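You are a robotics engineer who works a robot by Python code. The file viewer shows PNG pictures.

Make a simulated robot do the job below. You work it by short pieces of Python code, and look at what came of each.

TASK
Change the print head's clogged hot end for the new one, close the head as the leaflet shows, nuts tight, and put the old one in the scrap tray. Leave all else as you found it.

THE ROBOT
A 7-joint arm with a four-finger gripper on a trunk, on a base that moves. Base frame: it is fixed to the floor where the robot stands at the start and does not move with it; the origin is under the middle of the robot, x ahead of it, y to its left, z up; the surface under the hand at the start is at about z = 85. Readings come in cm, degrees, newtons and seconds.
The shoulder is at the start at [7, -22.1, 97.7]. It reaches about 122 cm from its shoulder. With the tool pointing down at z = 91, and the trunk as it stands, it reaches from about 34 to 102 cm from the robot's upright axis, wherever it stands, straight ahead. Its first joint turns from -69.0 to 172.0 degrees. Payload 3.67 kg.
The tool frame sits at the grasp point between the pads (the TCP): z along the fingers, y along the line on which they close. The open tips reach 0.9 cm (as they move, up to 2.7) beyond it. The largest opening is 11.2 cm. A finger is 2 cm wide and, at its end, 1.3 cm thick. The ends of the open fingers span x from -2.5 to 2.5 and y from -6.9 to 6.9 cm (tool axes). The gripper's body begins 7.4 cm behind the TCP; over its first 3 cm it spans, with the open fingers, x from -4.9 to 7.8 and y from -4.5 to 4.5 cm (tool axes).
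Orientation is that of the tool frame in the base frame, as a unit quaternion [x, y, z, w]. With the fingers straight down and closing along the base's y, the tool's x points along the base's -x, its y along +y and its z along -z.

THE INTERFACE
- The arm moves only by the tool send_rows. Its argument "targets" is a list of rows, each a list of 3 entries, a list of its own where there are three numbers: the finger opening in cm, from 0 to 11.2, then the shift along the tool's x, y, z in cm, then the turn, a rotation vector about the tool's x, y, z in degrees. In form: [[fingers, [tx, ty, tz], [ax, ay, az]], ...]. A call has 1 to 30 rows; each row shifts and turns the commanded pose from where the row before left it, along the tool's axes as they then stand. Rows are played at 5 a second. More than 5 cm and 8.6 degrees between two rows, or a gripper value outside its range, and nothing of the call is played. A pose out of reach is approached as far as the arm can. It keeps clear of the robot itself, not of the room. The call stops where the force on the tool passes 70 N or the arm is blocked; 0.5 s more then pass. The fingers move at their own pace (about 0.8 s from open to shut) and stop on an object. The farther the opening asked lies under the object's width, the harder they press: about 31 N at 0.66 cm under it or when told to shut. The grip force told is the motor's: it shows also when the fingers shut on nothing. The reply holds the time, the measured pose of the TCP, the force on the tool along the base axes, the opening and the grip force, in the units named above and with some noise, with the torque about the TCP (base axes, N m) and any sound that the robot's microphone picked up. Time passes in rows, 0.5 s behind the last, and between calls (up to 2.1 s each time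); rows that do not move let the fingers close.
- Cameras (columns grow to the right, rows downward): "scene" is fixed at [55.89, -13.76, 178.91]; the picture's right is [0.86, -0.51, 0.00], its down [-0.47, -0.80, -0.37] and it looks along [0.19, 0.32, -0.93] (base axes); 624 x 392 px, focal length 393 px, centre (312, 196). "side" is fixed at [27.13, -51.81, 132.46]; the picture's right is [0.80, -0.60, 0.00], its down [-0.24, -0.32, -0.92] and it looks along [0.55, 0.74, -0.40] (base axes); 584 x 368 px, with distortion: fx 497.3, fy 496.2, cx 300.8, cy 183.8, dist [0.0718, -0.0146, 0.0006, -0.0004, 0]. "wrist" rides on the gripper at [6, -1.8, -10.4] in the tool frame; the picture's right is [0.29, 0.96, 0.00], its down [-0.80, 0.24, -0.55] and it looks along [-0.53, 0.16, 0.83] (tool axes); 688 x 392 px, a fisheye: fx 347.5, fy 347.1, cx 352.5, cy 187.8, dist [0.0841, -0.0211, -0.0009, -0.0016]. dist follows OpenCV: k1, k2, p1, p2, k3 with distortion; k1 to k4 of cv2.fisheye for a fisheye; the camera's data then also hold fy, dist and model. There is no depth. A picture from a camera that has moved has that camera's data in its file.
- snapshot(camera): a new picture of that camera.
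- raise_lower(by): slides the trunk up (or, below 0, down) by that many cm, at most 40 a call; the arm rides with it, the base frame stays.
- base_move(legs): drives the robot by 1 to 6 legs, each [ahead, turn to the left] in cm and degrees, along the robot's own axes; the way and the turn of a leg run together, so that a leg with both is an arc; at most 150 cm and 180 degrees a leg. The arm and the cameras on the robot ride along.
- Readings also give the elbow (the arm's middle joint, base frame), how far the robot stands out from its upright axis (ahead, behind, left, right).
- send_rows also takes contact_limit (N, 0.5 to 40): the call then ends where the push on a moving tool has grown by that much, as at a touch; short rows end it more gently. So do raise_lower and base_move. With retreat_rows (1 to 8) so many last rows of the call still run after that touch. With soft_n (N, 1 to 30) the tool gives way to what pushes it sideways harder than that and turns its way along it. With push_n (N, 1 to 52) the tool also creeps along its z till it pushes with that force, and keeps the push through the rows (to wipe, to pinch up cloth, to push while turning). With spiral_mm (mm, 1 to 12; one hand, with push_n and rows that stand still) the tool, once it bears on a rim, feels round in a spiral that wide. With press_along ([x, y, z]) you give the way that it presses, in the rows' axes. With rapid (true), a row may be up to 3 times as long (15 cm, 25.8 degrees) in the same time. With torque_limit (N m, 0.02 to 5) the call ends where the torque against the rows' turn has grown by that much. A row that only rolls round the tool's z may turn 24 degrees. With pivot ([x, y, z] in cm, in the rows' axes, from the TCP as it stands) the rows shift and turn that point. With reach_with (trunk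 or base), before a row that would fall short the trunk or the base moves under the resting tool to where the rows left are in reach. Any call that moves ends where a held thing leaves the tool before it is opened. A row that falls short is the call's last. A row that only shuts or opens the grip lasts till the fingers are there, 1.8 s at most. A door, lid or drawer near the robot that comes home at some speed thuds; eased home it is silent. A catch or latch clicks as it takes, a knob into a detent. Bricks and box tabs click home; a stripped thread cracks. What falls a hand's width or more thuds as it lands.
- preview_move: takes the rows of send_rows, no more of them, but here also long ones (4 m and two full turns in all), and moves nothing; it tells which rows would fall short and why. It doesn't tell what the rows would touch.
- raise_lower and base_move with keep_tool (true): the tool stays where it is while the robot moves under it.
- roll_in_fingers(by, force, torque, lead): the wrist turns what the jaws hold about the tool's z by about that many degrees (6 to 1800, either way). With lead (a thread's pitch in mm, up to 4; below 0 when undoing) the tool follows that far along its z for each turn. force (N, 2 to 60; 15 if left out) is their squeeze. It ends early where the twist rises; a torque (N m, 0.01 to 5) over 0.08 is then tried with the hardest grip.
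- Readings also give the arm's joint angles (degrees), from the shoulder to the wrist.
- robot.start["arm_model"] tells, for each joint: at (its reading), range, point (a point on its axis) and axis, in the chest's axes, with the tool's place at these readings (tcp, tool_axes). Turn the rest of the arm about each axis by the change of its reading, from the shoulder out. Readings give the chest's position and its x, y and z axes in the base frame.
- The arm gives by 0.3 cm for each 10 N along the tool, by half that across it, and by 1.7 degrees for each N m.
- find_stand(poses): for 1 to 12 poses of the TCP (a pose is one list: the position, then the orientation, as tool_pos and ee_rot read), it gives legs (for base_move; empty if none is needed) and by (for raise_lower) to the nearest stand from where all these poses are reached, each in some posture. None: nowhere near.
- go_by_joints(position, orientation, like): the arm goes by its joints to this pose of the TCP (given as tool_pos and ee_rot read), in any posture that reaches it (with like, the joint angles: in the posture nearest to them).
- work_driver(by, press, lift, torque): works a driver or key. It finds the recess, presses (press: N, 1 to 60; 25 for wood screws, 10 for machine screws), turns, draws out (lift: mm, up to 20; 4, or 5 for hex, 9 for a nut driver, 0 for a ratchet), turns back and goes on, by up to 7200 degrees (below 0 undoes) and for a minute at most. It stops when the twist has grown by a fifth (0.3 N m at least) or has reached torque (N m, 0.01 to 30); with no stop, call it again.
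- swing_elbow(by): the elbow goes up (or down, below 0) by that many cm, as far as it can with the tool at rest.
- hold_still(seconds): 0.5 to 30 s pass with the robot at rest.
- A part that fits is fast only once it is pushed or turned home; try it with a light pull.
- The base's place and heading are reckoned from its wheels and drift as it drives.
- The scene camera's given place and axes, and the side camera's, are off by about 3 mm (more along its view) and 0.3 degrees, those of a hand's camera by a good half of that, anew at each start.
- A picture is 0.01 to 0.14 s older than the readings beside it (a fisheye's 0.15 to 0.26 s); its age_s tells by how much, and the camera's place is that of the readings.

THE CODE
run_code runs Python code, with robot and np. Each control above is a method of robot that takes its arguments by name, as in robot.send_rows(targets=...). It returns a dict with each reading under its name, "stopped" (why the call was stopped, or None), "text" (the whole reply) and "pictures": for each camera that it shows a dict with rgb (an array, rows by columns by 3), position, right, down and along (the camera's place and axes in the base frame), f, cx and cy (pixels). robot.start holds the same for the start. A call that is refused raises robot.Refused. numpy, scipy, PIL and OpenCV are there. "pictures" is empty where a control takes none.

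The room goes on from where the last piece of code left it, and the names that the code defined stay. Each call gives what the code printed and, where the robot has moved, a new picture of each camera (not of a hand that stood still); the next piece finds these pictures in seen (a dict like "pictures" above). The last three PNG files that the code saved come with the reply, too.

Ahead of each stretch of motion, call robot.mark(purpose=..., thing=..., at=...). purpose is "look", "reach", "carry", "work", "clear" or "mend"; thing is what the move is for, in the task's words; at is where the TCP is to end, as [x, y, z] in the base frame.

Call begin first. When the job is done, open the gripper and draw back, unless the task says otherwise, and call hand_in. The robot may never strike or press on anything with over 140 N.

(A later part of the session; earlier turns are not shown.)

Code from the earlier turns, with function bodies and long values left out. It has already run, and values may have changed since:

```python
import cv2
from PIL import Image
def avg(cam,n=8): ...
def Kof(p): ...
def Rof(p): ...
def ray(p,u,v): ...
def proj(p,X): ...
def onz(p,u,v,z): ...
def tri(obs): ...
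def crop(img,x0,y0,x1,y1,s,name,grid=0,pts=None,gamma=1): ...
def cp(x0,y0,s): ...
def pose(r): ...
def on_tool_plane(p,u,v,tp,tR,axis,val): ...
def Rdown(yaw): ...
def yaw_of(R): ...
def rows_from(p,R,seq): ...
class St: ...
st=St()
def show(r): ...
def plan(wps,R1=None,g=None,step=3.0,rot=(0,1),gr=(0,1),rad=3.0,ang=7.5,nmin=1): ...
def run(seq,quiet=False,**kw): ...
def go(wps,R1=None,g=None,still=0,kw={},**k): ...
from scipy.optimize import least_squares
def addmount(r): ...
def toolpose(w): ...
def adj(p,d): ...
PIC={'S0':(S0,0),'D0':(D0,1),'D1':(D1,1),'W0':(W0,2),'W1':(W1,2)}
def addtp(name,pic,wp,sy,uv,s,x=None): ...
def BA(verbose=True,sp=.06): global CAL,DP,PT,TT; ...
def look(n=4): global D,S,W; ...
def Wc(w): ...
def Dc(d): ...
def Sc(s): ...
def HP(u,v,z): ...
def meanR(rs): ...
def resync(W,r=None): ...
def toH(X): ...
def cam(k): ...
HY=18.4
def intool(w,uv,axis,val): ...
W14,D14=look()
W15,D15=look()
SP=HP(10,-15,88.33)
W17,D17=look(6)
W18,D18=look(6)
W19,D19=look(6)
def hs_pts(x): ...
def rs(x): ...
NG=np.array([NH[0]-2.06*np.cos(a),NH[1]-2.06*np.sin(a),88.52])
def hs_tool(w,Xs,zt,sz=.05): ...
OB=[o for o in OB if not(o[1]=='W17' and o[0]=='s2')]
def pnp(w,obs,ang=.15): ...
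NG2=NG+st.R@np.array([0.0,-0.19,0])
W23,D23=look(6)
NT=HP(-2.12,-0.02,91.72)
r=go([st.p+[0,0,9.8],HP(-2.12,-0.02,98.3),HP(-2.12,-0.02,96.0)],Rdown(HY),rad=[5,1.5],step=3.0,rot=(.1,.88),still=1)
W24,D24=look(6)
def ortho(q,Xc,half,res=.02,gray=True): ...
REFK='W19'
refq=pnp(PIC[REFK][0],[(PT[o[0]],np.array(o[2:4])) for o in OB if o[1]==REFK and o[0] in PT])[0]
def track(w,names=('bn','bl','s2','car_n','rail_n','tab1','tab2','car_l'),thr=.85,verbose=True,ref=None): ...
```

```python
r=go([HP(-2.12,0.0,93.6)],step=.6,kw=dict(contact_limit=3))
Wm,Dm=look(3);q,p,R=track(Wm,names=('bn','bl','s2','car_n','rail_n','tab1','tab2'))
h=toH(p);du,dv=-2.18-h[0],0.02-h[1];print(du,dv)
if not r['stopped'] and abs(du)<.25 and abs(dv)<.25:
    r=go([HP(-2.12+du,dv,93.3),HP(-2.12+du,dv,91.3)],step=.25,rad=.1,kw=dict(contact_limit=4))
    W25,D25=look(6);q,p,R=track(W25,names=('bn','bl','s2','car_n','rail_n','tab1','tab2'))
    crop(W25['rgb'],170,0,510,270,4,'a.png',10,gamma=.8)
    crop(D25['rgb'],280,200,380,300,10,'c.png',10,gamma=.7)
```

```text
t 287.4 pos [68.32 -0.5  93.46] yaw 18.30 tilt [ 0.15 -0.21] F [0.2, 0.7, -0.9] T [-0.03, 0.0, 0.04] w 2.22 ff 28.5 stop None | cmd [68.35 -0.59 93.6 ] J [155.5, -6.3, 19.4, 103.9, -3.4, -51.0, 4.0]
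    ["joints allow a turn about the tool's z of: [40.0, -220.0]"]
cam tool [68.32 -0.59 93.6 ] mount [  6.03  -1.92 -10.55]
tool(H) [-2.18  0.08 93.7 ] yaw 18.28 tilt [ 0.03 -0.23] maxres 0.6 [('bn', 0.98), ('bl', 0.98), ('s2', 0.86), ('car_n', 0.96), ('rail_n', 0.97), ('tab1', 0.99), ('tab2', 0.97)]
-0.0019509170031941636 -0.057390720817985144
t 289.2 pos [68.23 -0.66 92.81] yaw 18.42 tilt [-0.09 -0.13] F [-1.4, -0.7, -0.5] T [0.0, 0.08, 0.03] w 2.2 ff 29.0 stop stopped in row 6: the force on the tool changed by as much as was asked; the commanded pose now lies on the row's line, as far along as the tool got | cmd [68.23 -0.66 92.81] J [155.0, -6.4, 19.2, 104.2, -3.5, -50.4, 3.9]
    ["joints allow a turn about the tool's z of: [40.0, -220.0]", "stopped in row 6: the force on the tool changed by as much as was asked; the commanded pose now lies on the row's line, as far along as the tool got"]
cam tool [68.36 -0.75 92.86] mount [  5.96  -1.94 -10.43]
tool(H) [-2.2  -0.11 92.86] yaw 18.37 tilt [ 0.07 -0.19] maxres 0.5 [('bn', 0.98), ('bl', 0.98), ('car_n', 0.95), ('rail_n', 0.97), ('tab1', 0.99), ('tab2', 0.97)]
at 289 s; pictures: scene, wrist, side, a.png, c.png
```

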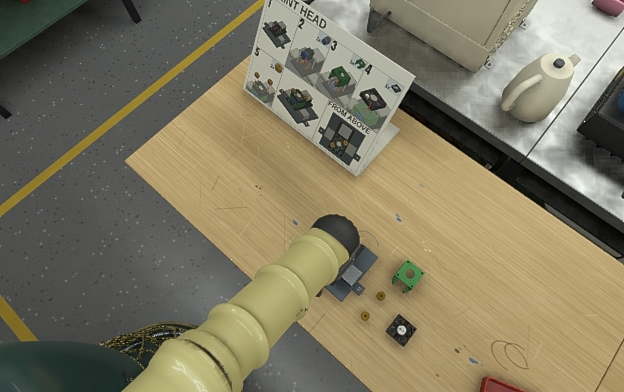

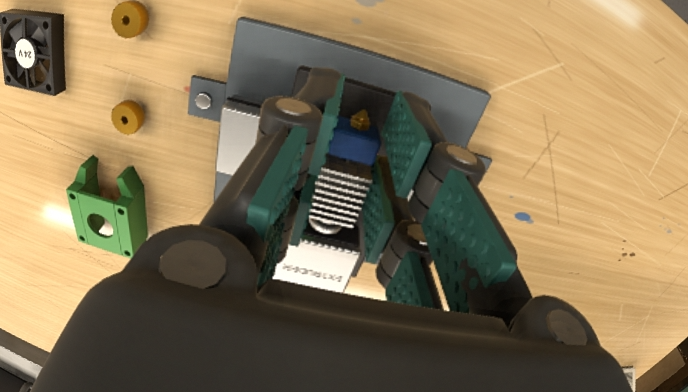

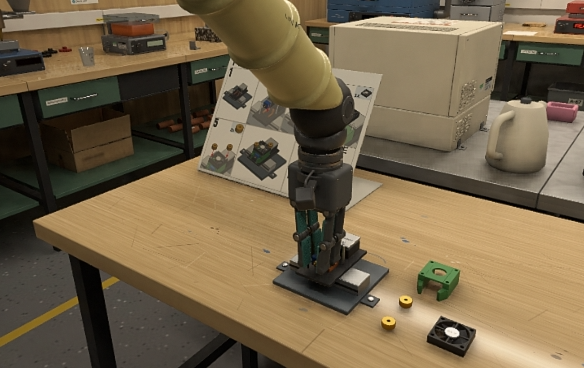

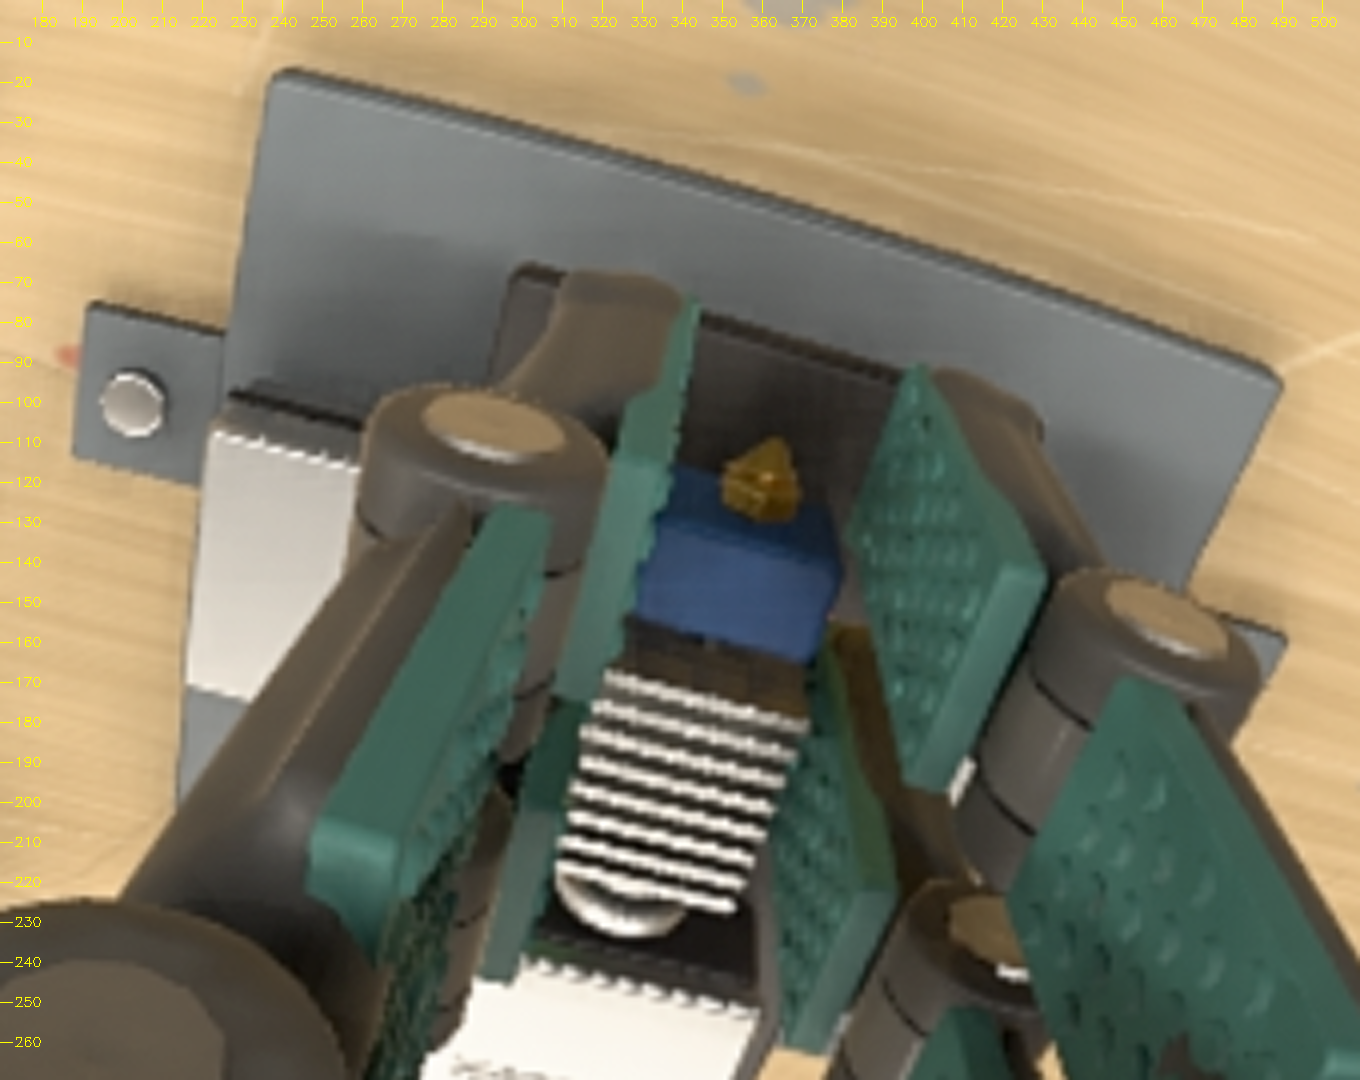

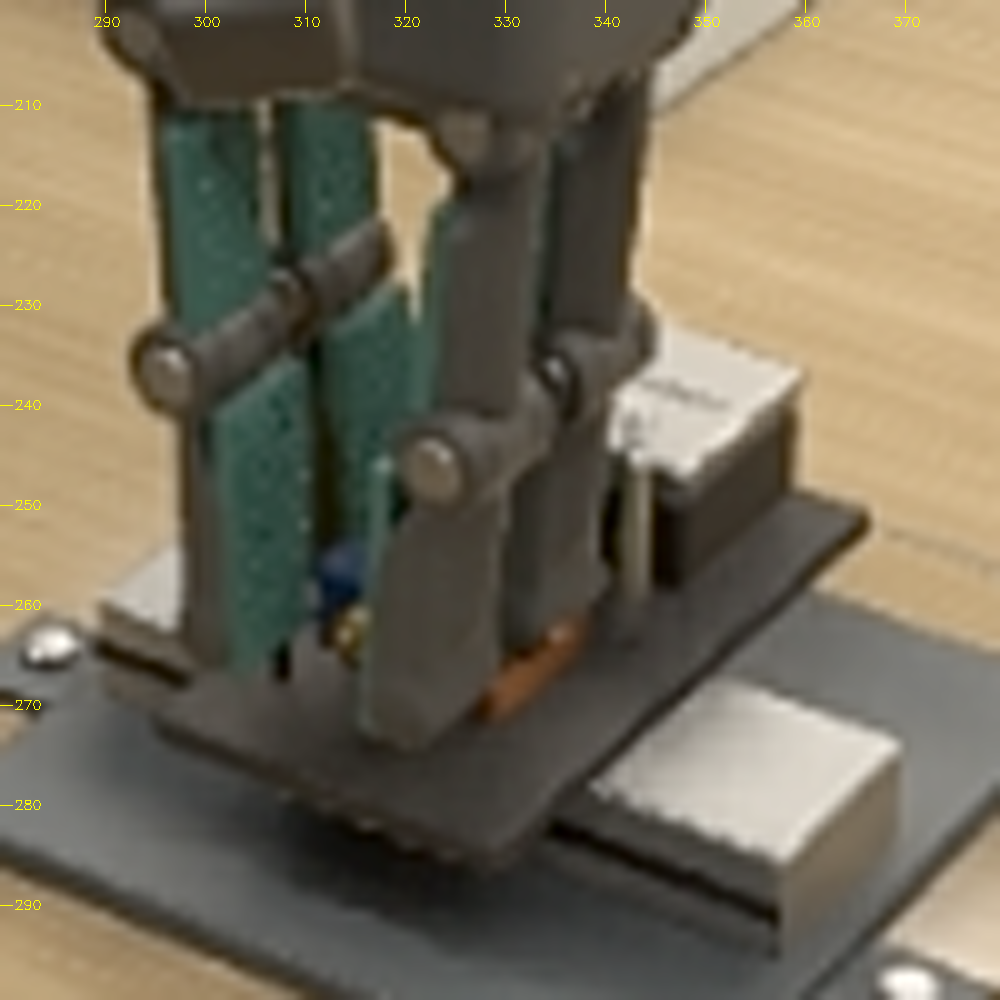

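```python
st.p=HP(-2.12,-0.057,92.85)
r=go([HP(-2.18,0.05,92.7),HP(-2.18,0.05,91.3)],step=.2,rad=.1,kw=dict(contact_limit=6))
W26,D26=look(6);q,p,R=track(W26,names=('bn','bl','s2','car_n','rail_n','tab1','tab2'))
crop(W26['rgb'],170,0,510,270,4,'a.png',10,gamma=.8)
crop(D26['rgb'],280,200,380,300,10,'c.png',10,gamma=.7)
```

```text
t 291.6 pos [68.12 -0.62 91.81] yaw 18.30 tilt [ 0.15 -0.21] F [1.0, -2.7, 1.2] T [-0.08, -0.04, -0.05] w 2.2 ff 28.7 stop stopped in row 10: the force on the tool changed by as much as was asked; the commanded pose now lies on the row's line, as far along as the tool got | cmd [68.12 -0.62 91.81] J [154.6, -6.7, 19.2, 104.8, -3.5, -49.0, 4.2]
    ["joints allow a turn about the tool's z of: [30.0, -220.0]", "stopped in row 10: the force on the tool changed by as much as was asked; the commanded pose now lies on the row's line, as far along as the tool got"]
cam tool [68.22 -0.6  91.75] mount [  5.94  -1.81 -10.34]
tool(H) [-2.25  0.06 91.76] yaw 18.23 tilt [ 0.23 -0.32] maxres 0.9 [('bn', 0.98), ('bl', 0.98), ('s2', 0.85), ('car_n', 0.94), ('rail_n', 0.93), ('tab1', 0.98), ('tab2', 0.98)]
at 292 s; pictures: scene, wrist, side, a.png, c.png
```

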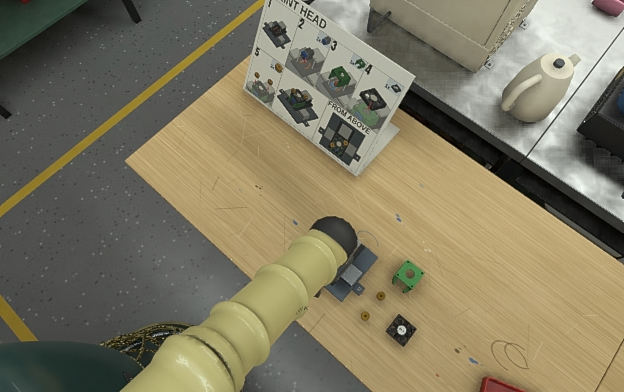

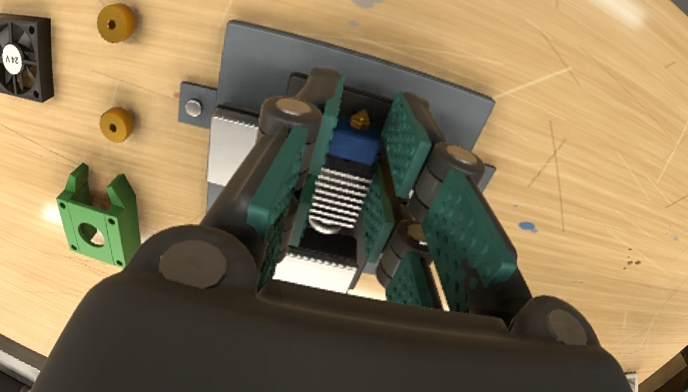

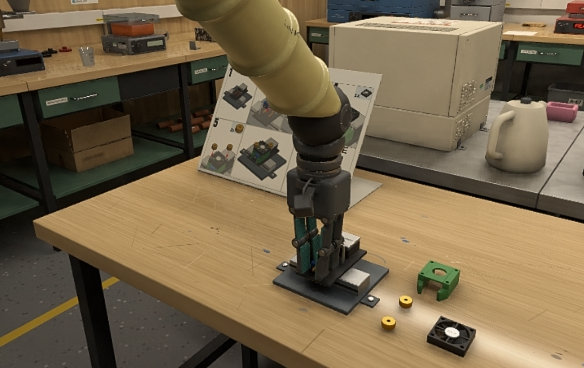

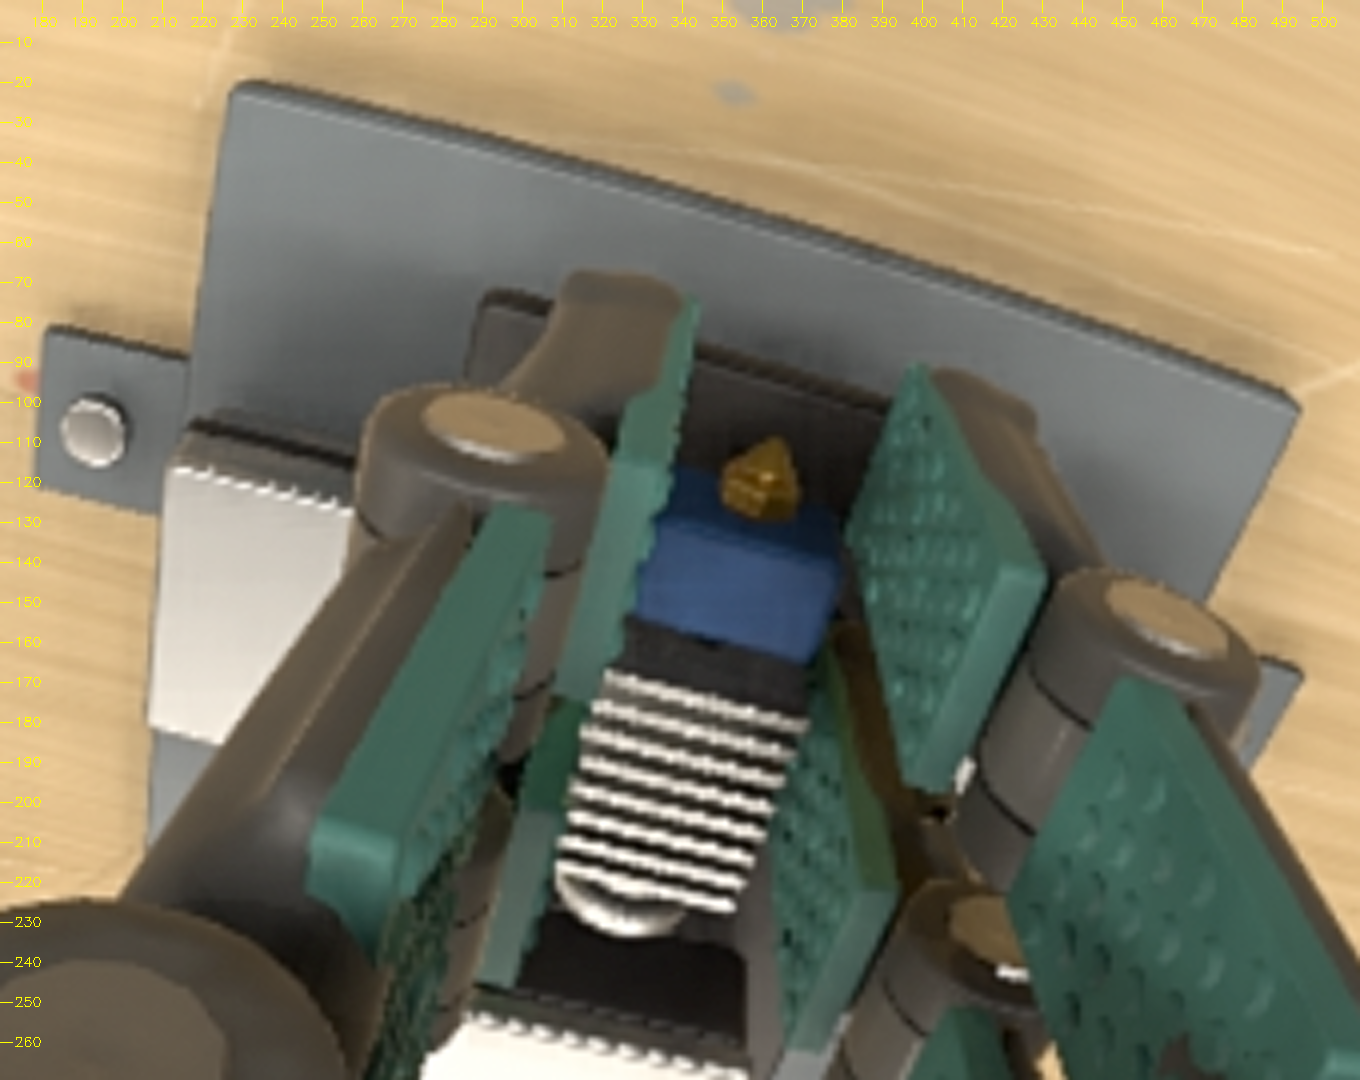

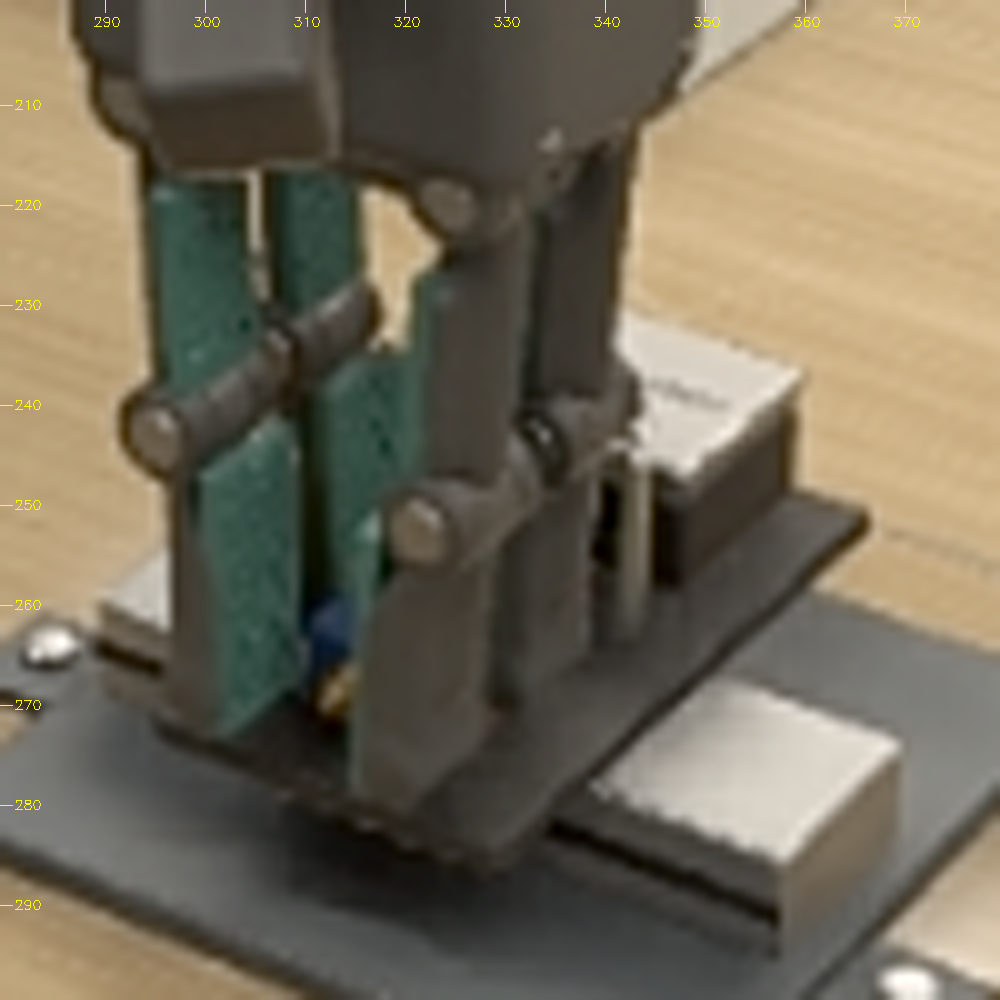

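```python
st.p=HP(-2.18,0.05,91.76)
robot.mark(purpose='clear',thing='new hot end',at=list(HP(-2.14,0.03,96.2)))
r=run([(st.p,st.R,3.2)]*2,quiet=True)
r=go([HP(-2.14,0.03,96.3)],step=1.0,kw=dict(contact_limit=6))
W27,D27=look(6);q,p,R=track(W27,names=('bn','bl','s2','car_n','rail_n','tab1','tab2','car_l'))
a=ortho(q,HP(-.7,0,90.5),3.6,.012)[0];b=ortho(track(W17,verbose=False)[0],HP(-.7,0,90.5),3.6,.012)[0]
Image.fromarray(np.clip(np.hstack([a,b]),0,255).astype(np.uint8)).save('a.png')
crop(D27['rgb'],280,200,380,300,10,'c.png',10,gamma=.7)
```

```text
t 294.9 pos [68.4  -0.54 96.28] yaw 18.30 tilt [ 0.15 -0.21] F [-0.4, 0.3, -0.3] T [0.03, 0.01, 0.0] w 3.2 ff 0.1 stop None | cmd [68.32 -0.57 96.3 ] J [157.1, -5.9, 19.7, 102.6, -3.2, -53.9, 4.0]
    ["joints allow a turn about the tool's z of: [40.0, -220.0]"]
cam tool [68.29 -0.5  96.28] mount [  6.14  -1.74 -10.39]
tool(H) [-2.11  0.22 96.31] yaw 18.23 tilt [ 0.31 -0.31] maxres 0.6 [('bn', 0.99), ('bl', 0.99), ('s2', 0.89), ('car_n', 0.98), ('rail_n', 0.97), ('tab1', 0.99), ('tab2', 0.99), ('car_l', 0.99)]
at 295 s; pictures: scene, wrist, side, a.png, c.png
```

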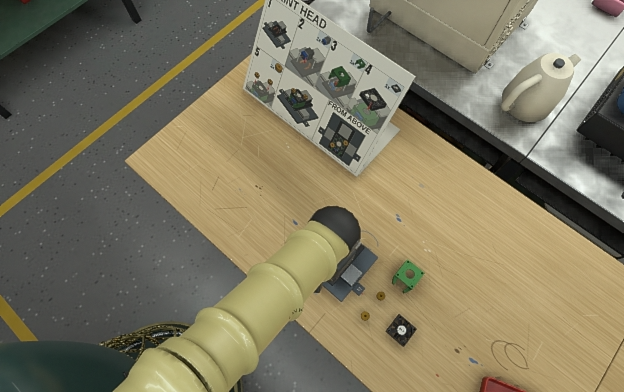

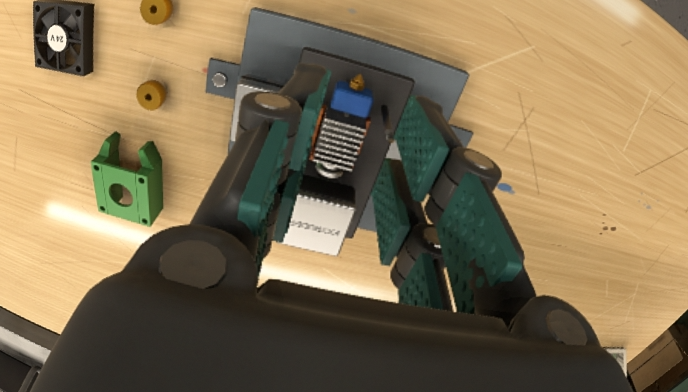

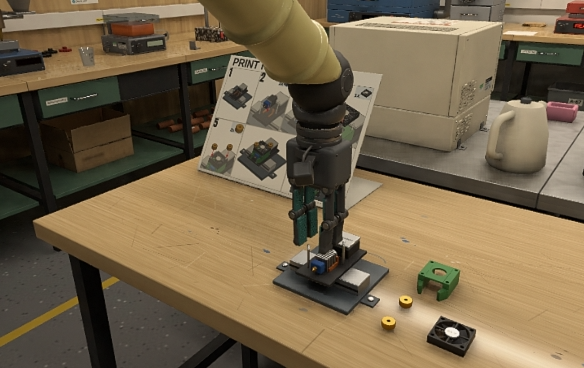

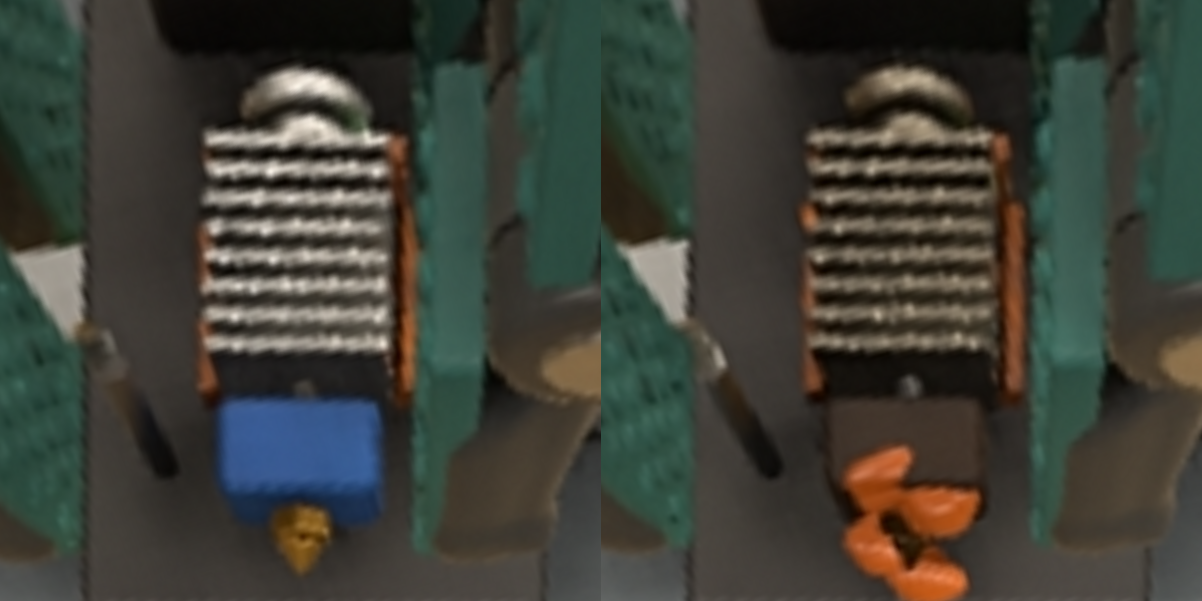

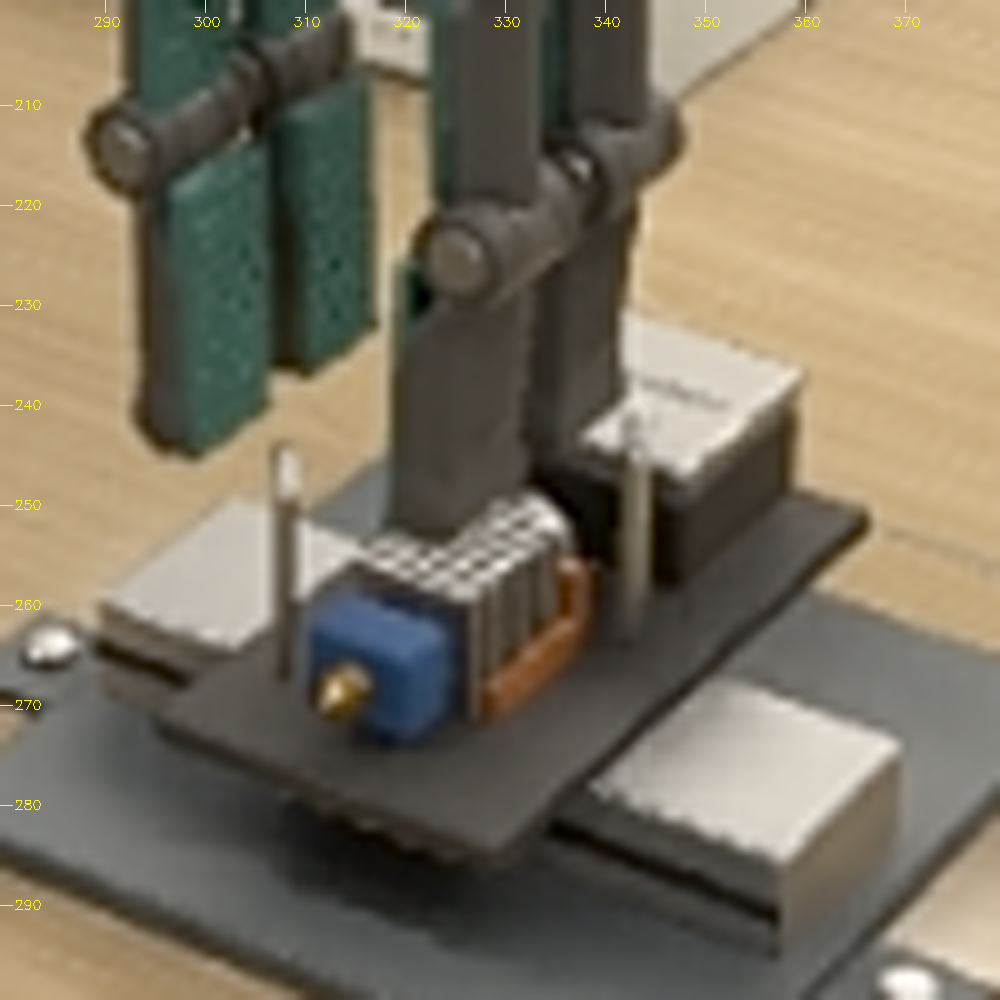

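```python
robot.mark(purpose='reach',thing='green shroud',at=list(SP))
r=go([HP(-2.14,0.03,97.6),HP(10,-15,97.0),HP(10,-15,91.3)],g=6.2,gr=(.15,.6),rad=[1.2,4.5],step=3.0)
r=go([SP],step=.9,kw=dict(contact_limit=5))
if not r['stopped']: r=run([(st.p,st.R,4.0)]*2)
W28,D28=look(4)
a=crop(W28['rgb'],260,20,460,240,3,None,gamma=.8);b=crop(W15['rgb'],260,20,460,240,3,None,gamma=.8)
Image.fromarray(np.hstack([a,b])).save('a.png')
def holes(w,guess,rad=9):
    out=[];g=cv2.cvtColor(w['rgb'],cv2.COLOR_RGB2GRAY).astype(float)
    for u,v in guess:
        for it in range(3):
            u0,v0=int(round(u)),int(round(v));P_=g[v0-rad:v0+rad+1,u0-rad:u0+rad+1];yy,xx=np.mgrid[-rad:rad+1,-rad:rad+1]
            ring=(np.hypot(xx,yy)>rad-1.2)&(np.hypot(xx,yy)<=rad);bg=np.median(P_[ring]);lo=np.median(P_[np.hypot(xx,yy)<3])
            m=np.clip((bg-P_)/(bg-lo)*2-.5,0,1)*(np.hypot(xx,yy)<=rad);u,v=u0+(m*xx).sum()/m.sum(),v0+(m*yy).sum()/m.sum()
        out.append((u,v))
    return np.array(out)
gs=[(312.5,96),(421.7,128),(288.7,190),(384,213.5)]
h15,h28=holes(W15,gs),holes(W28,gs);print(h15.round(2),(h28-h15).round(2))
```

```text
t 297.4 pos [ 84.35 -11.09  91.36] yaw 18.30 tilt [ 0.04 -0.23] F [-0.3, 0.3, 0.4] T [-0.05, -0.03, -0.01] w 6.21 ff 0.1 stop None | cmd [ 84.58 -11.    91.3 ] J [140.6, -0.8, 11.8, 82.8, -8.3, -58.6, -4.3]
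    ["joints allow a turn about the tool's z of: [80.0, -200.0]"]
t 299.1 pos [ 84.37 -10.86  88.4 ] yaw 18.30 tilt [ 0.04 -0.23] F [0.3, 0.4, 0.4] T [-0.04, 0.02, 0.03] w 6.21 ff 0.2 stop None | cmd [ 84.58 -11.    88.33] J [139.0, -1.1, 11.5, 83.9, -8.4, -55.9, -4.1]
    ["joints allow a turn about the tool's z of: [80.0, -200.0]"]
t 299.9 pos [ 84.38 -10.88  88.39] yaw 18.30 tilt [ 0.04 -0.23] F [0.0, 0.5, 0.8] T [-0.01, -0.01, -0.03] w 4.99 ff 27.8 stop None | cmd [ 84.58 -11.    88.33] J [139.0, -1.1, 11.5, 83.9, -8.4, -55.9, -4.1]
    ['mean force: [-0.09, 0.11, 0.42]', "joints allow a turn about the tool's z of: [80.0, -200.0]"]
cam tool [ 84.53 -10.95  88.4 ] mount [  5.9   -1.94 -10.41]
[[312.61  96.23]
 [421.9  128.53]
 [288.73 189.72]
 [384.08 213.63]] [[-1.57  4.87]
 [-2.11  4.07]
 [-0.69  3.67]
 [-1.52  2.91]]
at 300 s; pictures: scene, wrist, side, a.png
```

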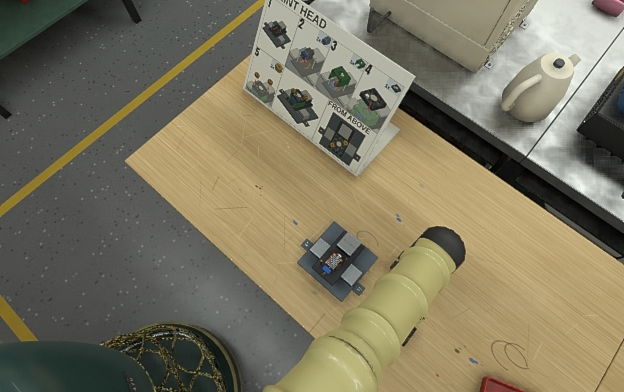

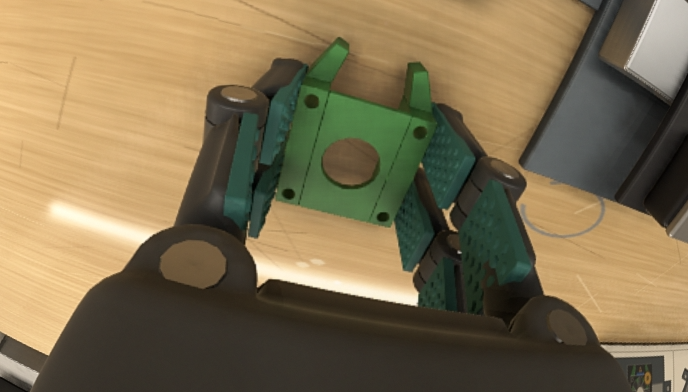

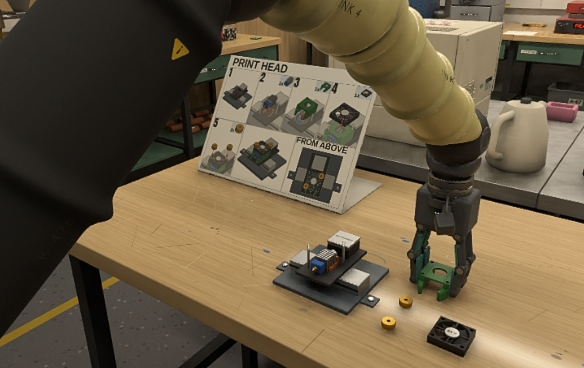

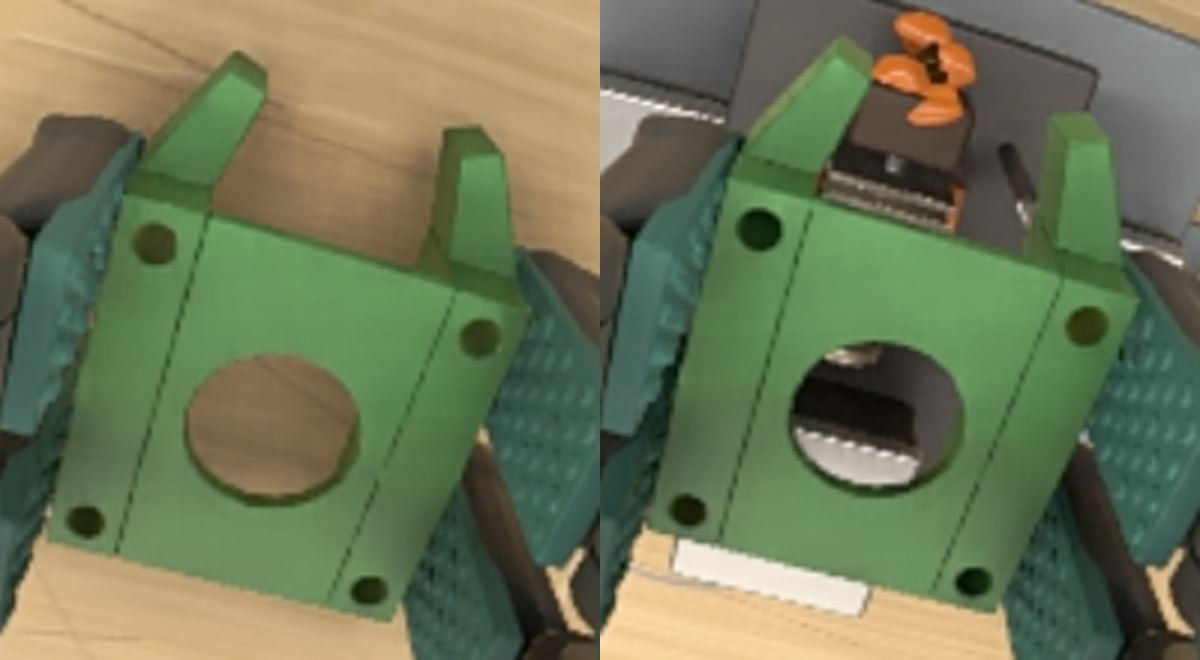

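```python
def sq_tool(w,H,z0,sz=.3):
    tp,tR=toolpose(w);C=Wc(w)
    def f(x):
        a=np.radians(x[3]);ex=np.array([np.cos(a),np.sin(a),0]);ey=np.array([-np.sin(a),np.cos(a),0])
        Pt=np.array([x[:3]+su*2*ex+sv*2*ey for su,sv in[(1,-1),(1,1),(-1,-1),(-1,1)]])
        return np.r_[(proj(C,tp+Pt@tR.T)-H).ravel()/.2,(x[2]-z0)/sz]
    s=least_squares(f,[0,0,z0,0]);return s.x,np.abs(s.fun).max().round(2)
x15,e15=sq_tool(W15,h15,.7);x28,e28=sq_tool(W28,h28,.7);print(x15.round(3),e15,x28.round(3),e28)
NM=('bn','bl','s2','car_n','rail_n','tab1','tab2','car_l')
for w in (W14,W15):
    q,p,R=track(w,names=NM);print(' shroud centre',toH(p+R@x15[:3]).round(2))
du=x28[0]-x15[0]
ST=HP(du,0,91.75+x28[2]-x15[2]);print(toH(ST))
robot.mark(purpose='carry',thing='green shroud',at=list(ST))
r=go([SP+[0,0,9.8],HP(du,0,98.1),HP(du,0,96.8)],rad=[5,1.2],step=3.0,still=1)
W29,D29=look(6);q,p,R=track(W29,names=NM);h29=holes(W29,h28);x29,e=sq_tool(W29,h29,.7);print(x29.round(3),e,' shroud centre',toH(p+R@x29[:3]).round(2))
crop(W29['rgb'],170,0,510,270,4,'a.png',10,gamma=.8)
crop(D29['rgb'],280,200,380,300,10,'c.png',10,gamma=.7)
```

```text
[-0.081  0.005  0.802  0.244] 0.86 [-0.267  0.003  0.822  0.059] 0.7
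tool(H) [-0.05  0.06 91.69] yaw 18.47 tilt [ 0.12 -0.15] maxres 1.7 [('bl', 0.98), ('s2', 0.88), ('car_n', 0.92), ('rail_n', 0.95), ('tab1', 0.98), ('tab2', 0.99), ('car_l', 0.95)]
 shroud centre [ 0.03  0.06 90.88]
tool(H) [-0.05  0.14 97.04] yaw 18.4 tilt [ 0.13 -0.18] maxres 1.3 [('bl', 0.98), ('s2', 0.91), ('car_n', 0.94), ('rail_n', 0.94), ('tab1', 0.99), ('tab2', 0.98), ('car_l', 0.97)]
 shroud centre [ 0.03  0.14 96.23]
[-0.18603932  0.         91.76960452]
t 302.6 pos [69.89  0.1  96.64] yaw 18.30 tilt [ 0.04 -0.23] F [0.5, -0.2, 0.4] T [-0.02, 0.0, -0.02] w 4.99 ff 27.7 stop None | cmd [70.18  0.02 96.8 ] J [155.8, -6.6, 19.2, 99.8, -2.7, -55.4, 3.4]
    ["joints allow a turn about the tool's z of: [40.0, -220.0]"]
cam tool [69.87  0.04 96.58] mount [  6.04  -1.89 -10.35]
tool(H) [-0.42  0.13 96.94] yaw 18.31 tilt [-0.03 -0.35] maxres 1.5 [('bl', 0.99), ('s2', 0.88), ('car_n', 0.95), ('rail_n', 0.94), ('tab1', 0.99), ('tab2', 0.99), ('car_l', 0.97)]
[-0.259  0.001  0.813  0.035] 0.69  shroud centre [-0.17  0.13 96.13]
at 303 s; pictures: scene, wrist, side, a.png, c.png
```

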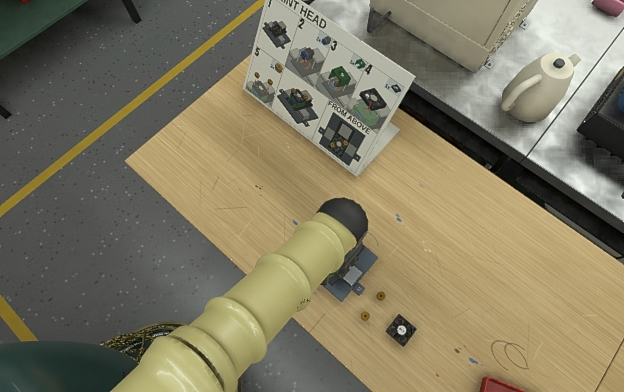

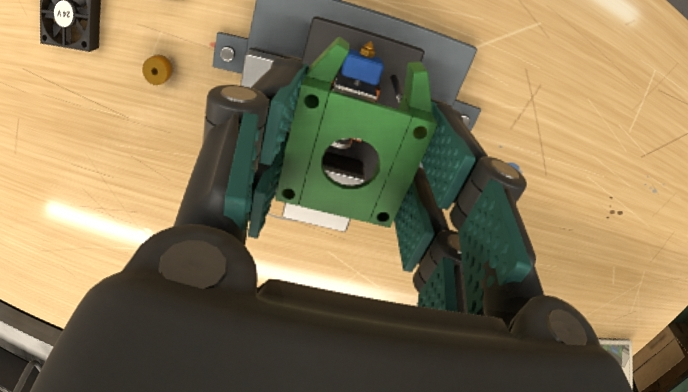

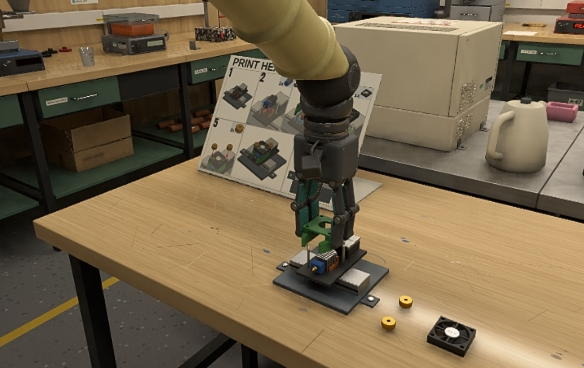

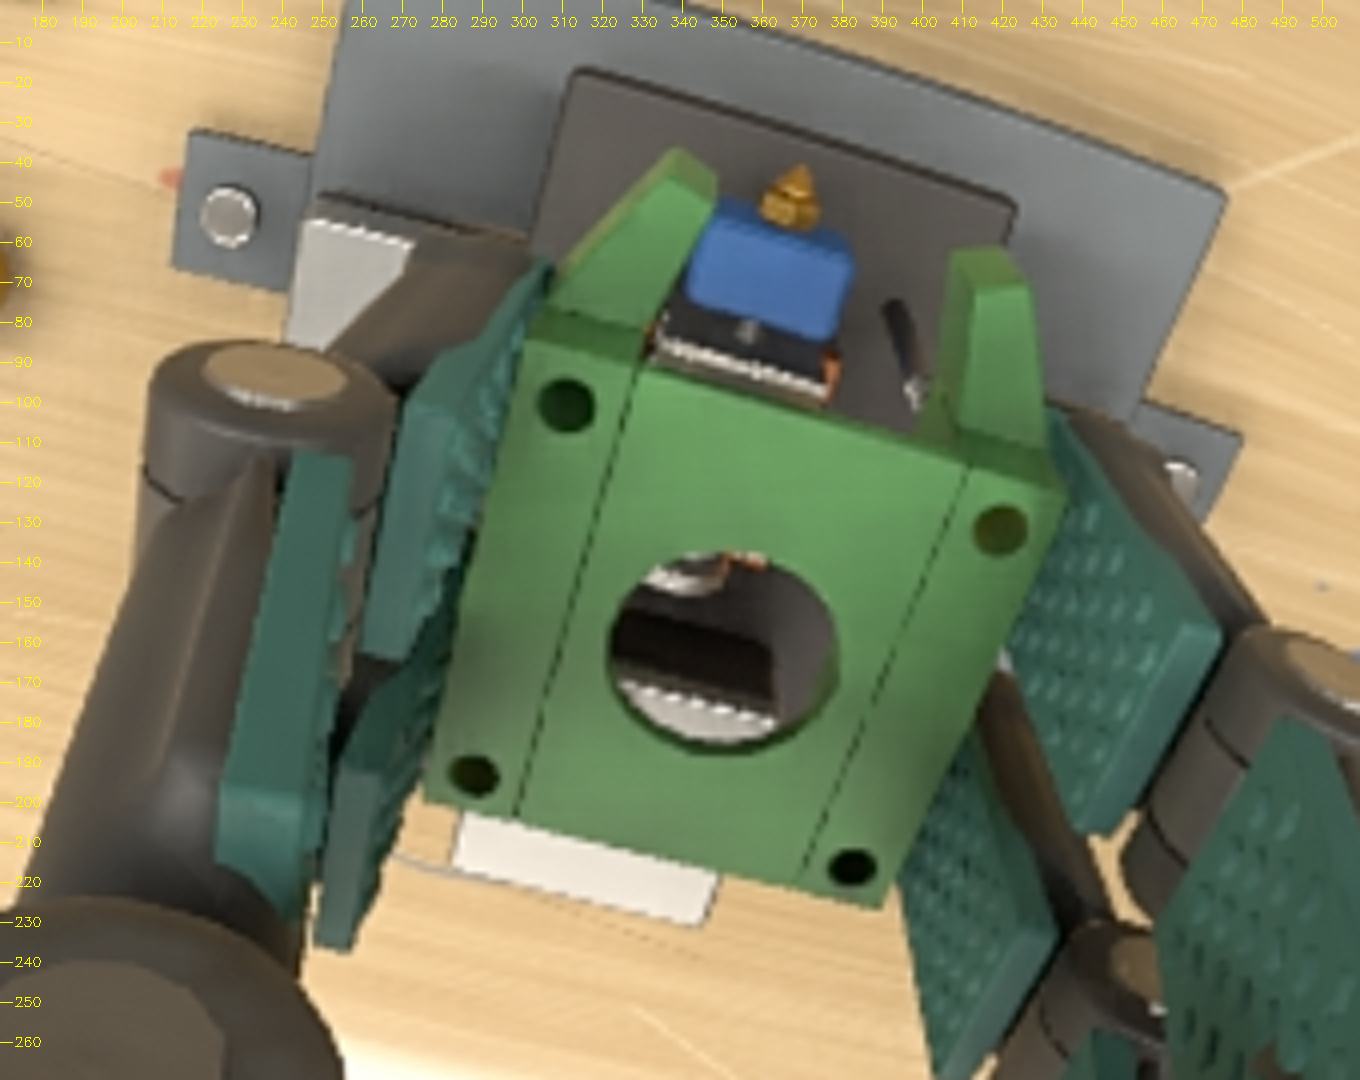

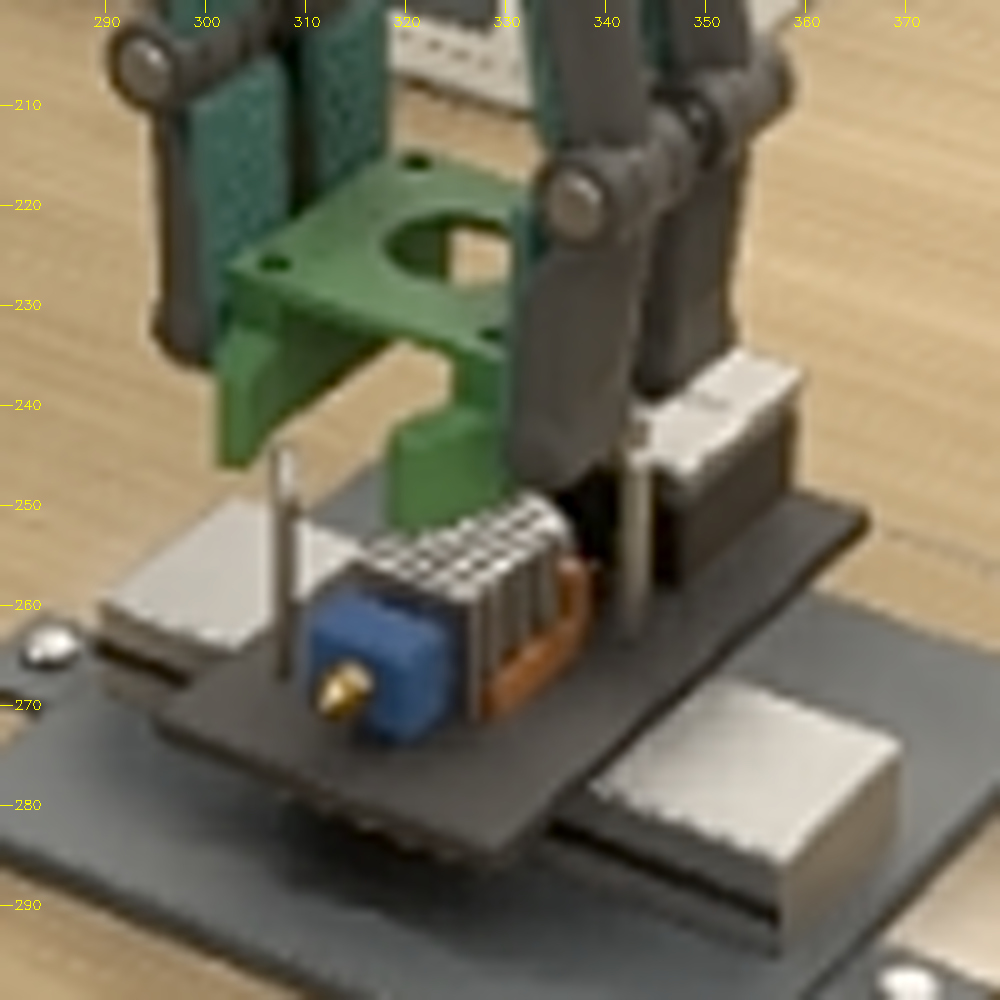

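```python
def hmove(du,dv,dz): 
    a=np.radians(HY);return st.p+np.array([du*np.cos(a)-dv*np.sin(a),du*np.sin(a)+dv*np.cos(a),dz])
r=go([hmove(.19,-.09,-.5)],step=.3,still=1)
Wm,Dm=look(4);q,p,R=track(Wm,names=NM);c=toH(p+R@x29[:3]);print('centre',c.round(2))
du,dv=.03-c[0],.04-c[1]
if max(abs(du),abs(dv))<.15:
    r=go([hmove(du*.7,dv*.7,-.25),hmove(du*.7,dv*.7,-5.0)],step=.35,rad=.1,kw=dict(contact_limit=5))
    W30,D30=look(6);q,p,R=track(W30,names=NM);print('centre',toH(p+R@x29[:3]).round(2))
    crop(W30['rgb'],170,0,510,270,4,'a.png',10,gamma=.8)
    crop(D30['rgb'],280,200,380,300,10,'c.png',10,gamma=.7)
```

```text
t 303.3 pos [70.11  0.04 96.24] yaw 18.30 tilt [ 0.04 -0.23] F [-0.4, -0.5, 0.2] T [-0.02, -0.01, 0.01] w 4.99 ff 28.2 stop None | cmd [70.39 -0.   96.3 ] J [155.4, -6.7, 19.1, 99.6, -2.8, -55.1, 3.4]
    ["joints allow a turn about the tool's z of: [40.0, -220.0]"]
cam tool [70.17  0.01 96.23] mount [  5.97  -1.88 -10.4 ]
tool(H) [-0.21  0.1  96.39] yaw 18.32 tilt [ 0.02 -0.3 ] maxres 1.4 [('bl', 0.98), ('s2', 0.9), ('car_n', 0.96), ('rail_n', 0.96), ('tab1', 0.99), ('tab2', 0.99), ('car_l', 0.97)]
centre [ 0.04  0.09 95.58]
t 304.8 pos [70.34  0.04 95.98] yaw 18.30 tilt [ 0.04 -0.23] F [-0.7, 0.4, 0.5] T [-0.03, -0.03, -0.01] w 4.99 ff 28.3 stop stopped in row 5: the force on the tool changed by as much as was asked; the commanded pose now lies on the row's line, as far along as the tool got | cmd [70.34  0.04 95.98] J [155.1, -6.8, 19.0, 99.5, -2.8, -55.0, 3.3]
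    ["joints allow a turn about the tool's z of: [30.0, -220.0]", "stopped in row 5: the force on the tool changed by as much as was asked; the commanded pose now lies on the row's line, as far along as the tool got"]
cam tool [70.41  0.09 95.99] mount [  5.94  -1.81 -10.41]
tool(H) [ 0.   -0.04 96.02] yaw 18.35 tilt [ 0.03 -0.29] maxres 1.5 [('bl', 0.99), ('s2', 0.87), ('car_n', 0.95), ('rail_n', 0.94), ('tab1', 0.98), ('tab2', 0.99), ('car_l', 0.97)]
centre [ 0.26 -0.04 95.21]
at 305 s; pictures: scene, wrist, side, a.png, c.png
```

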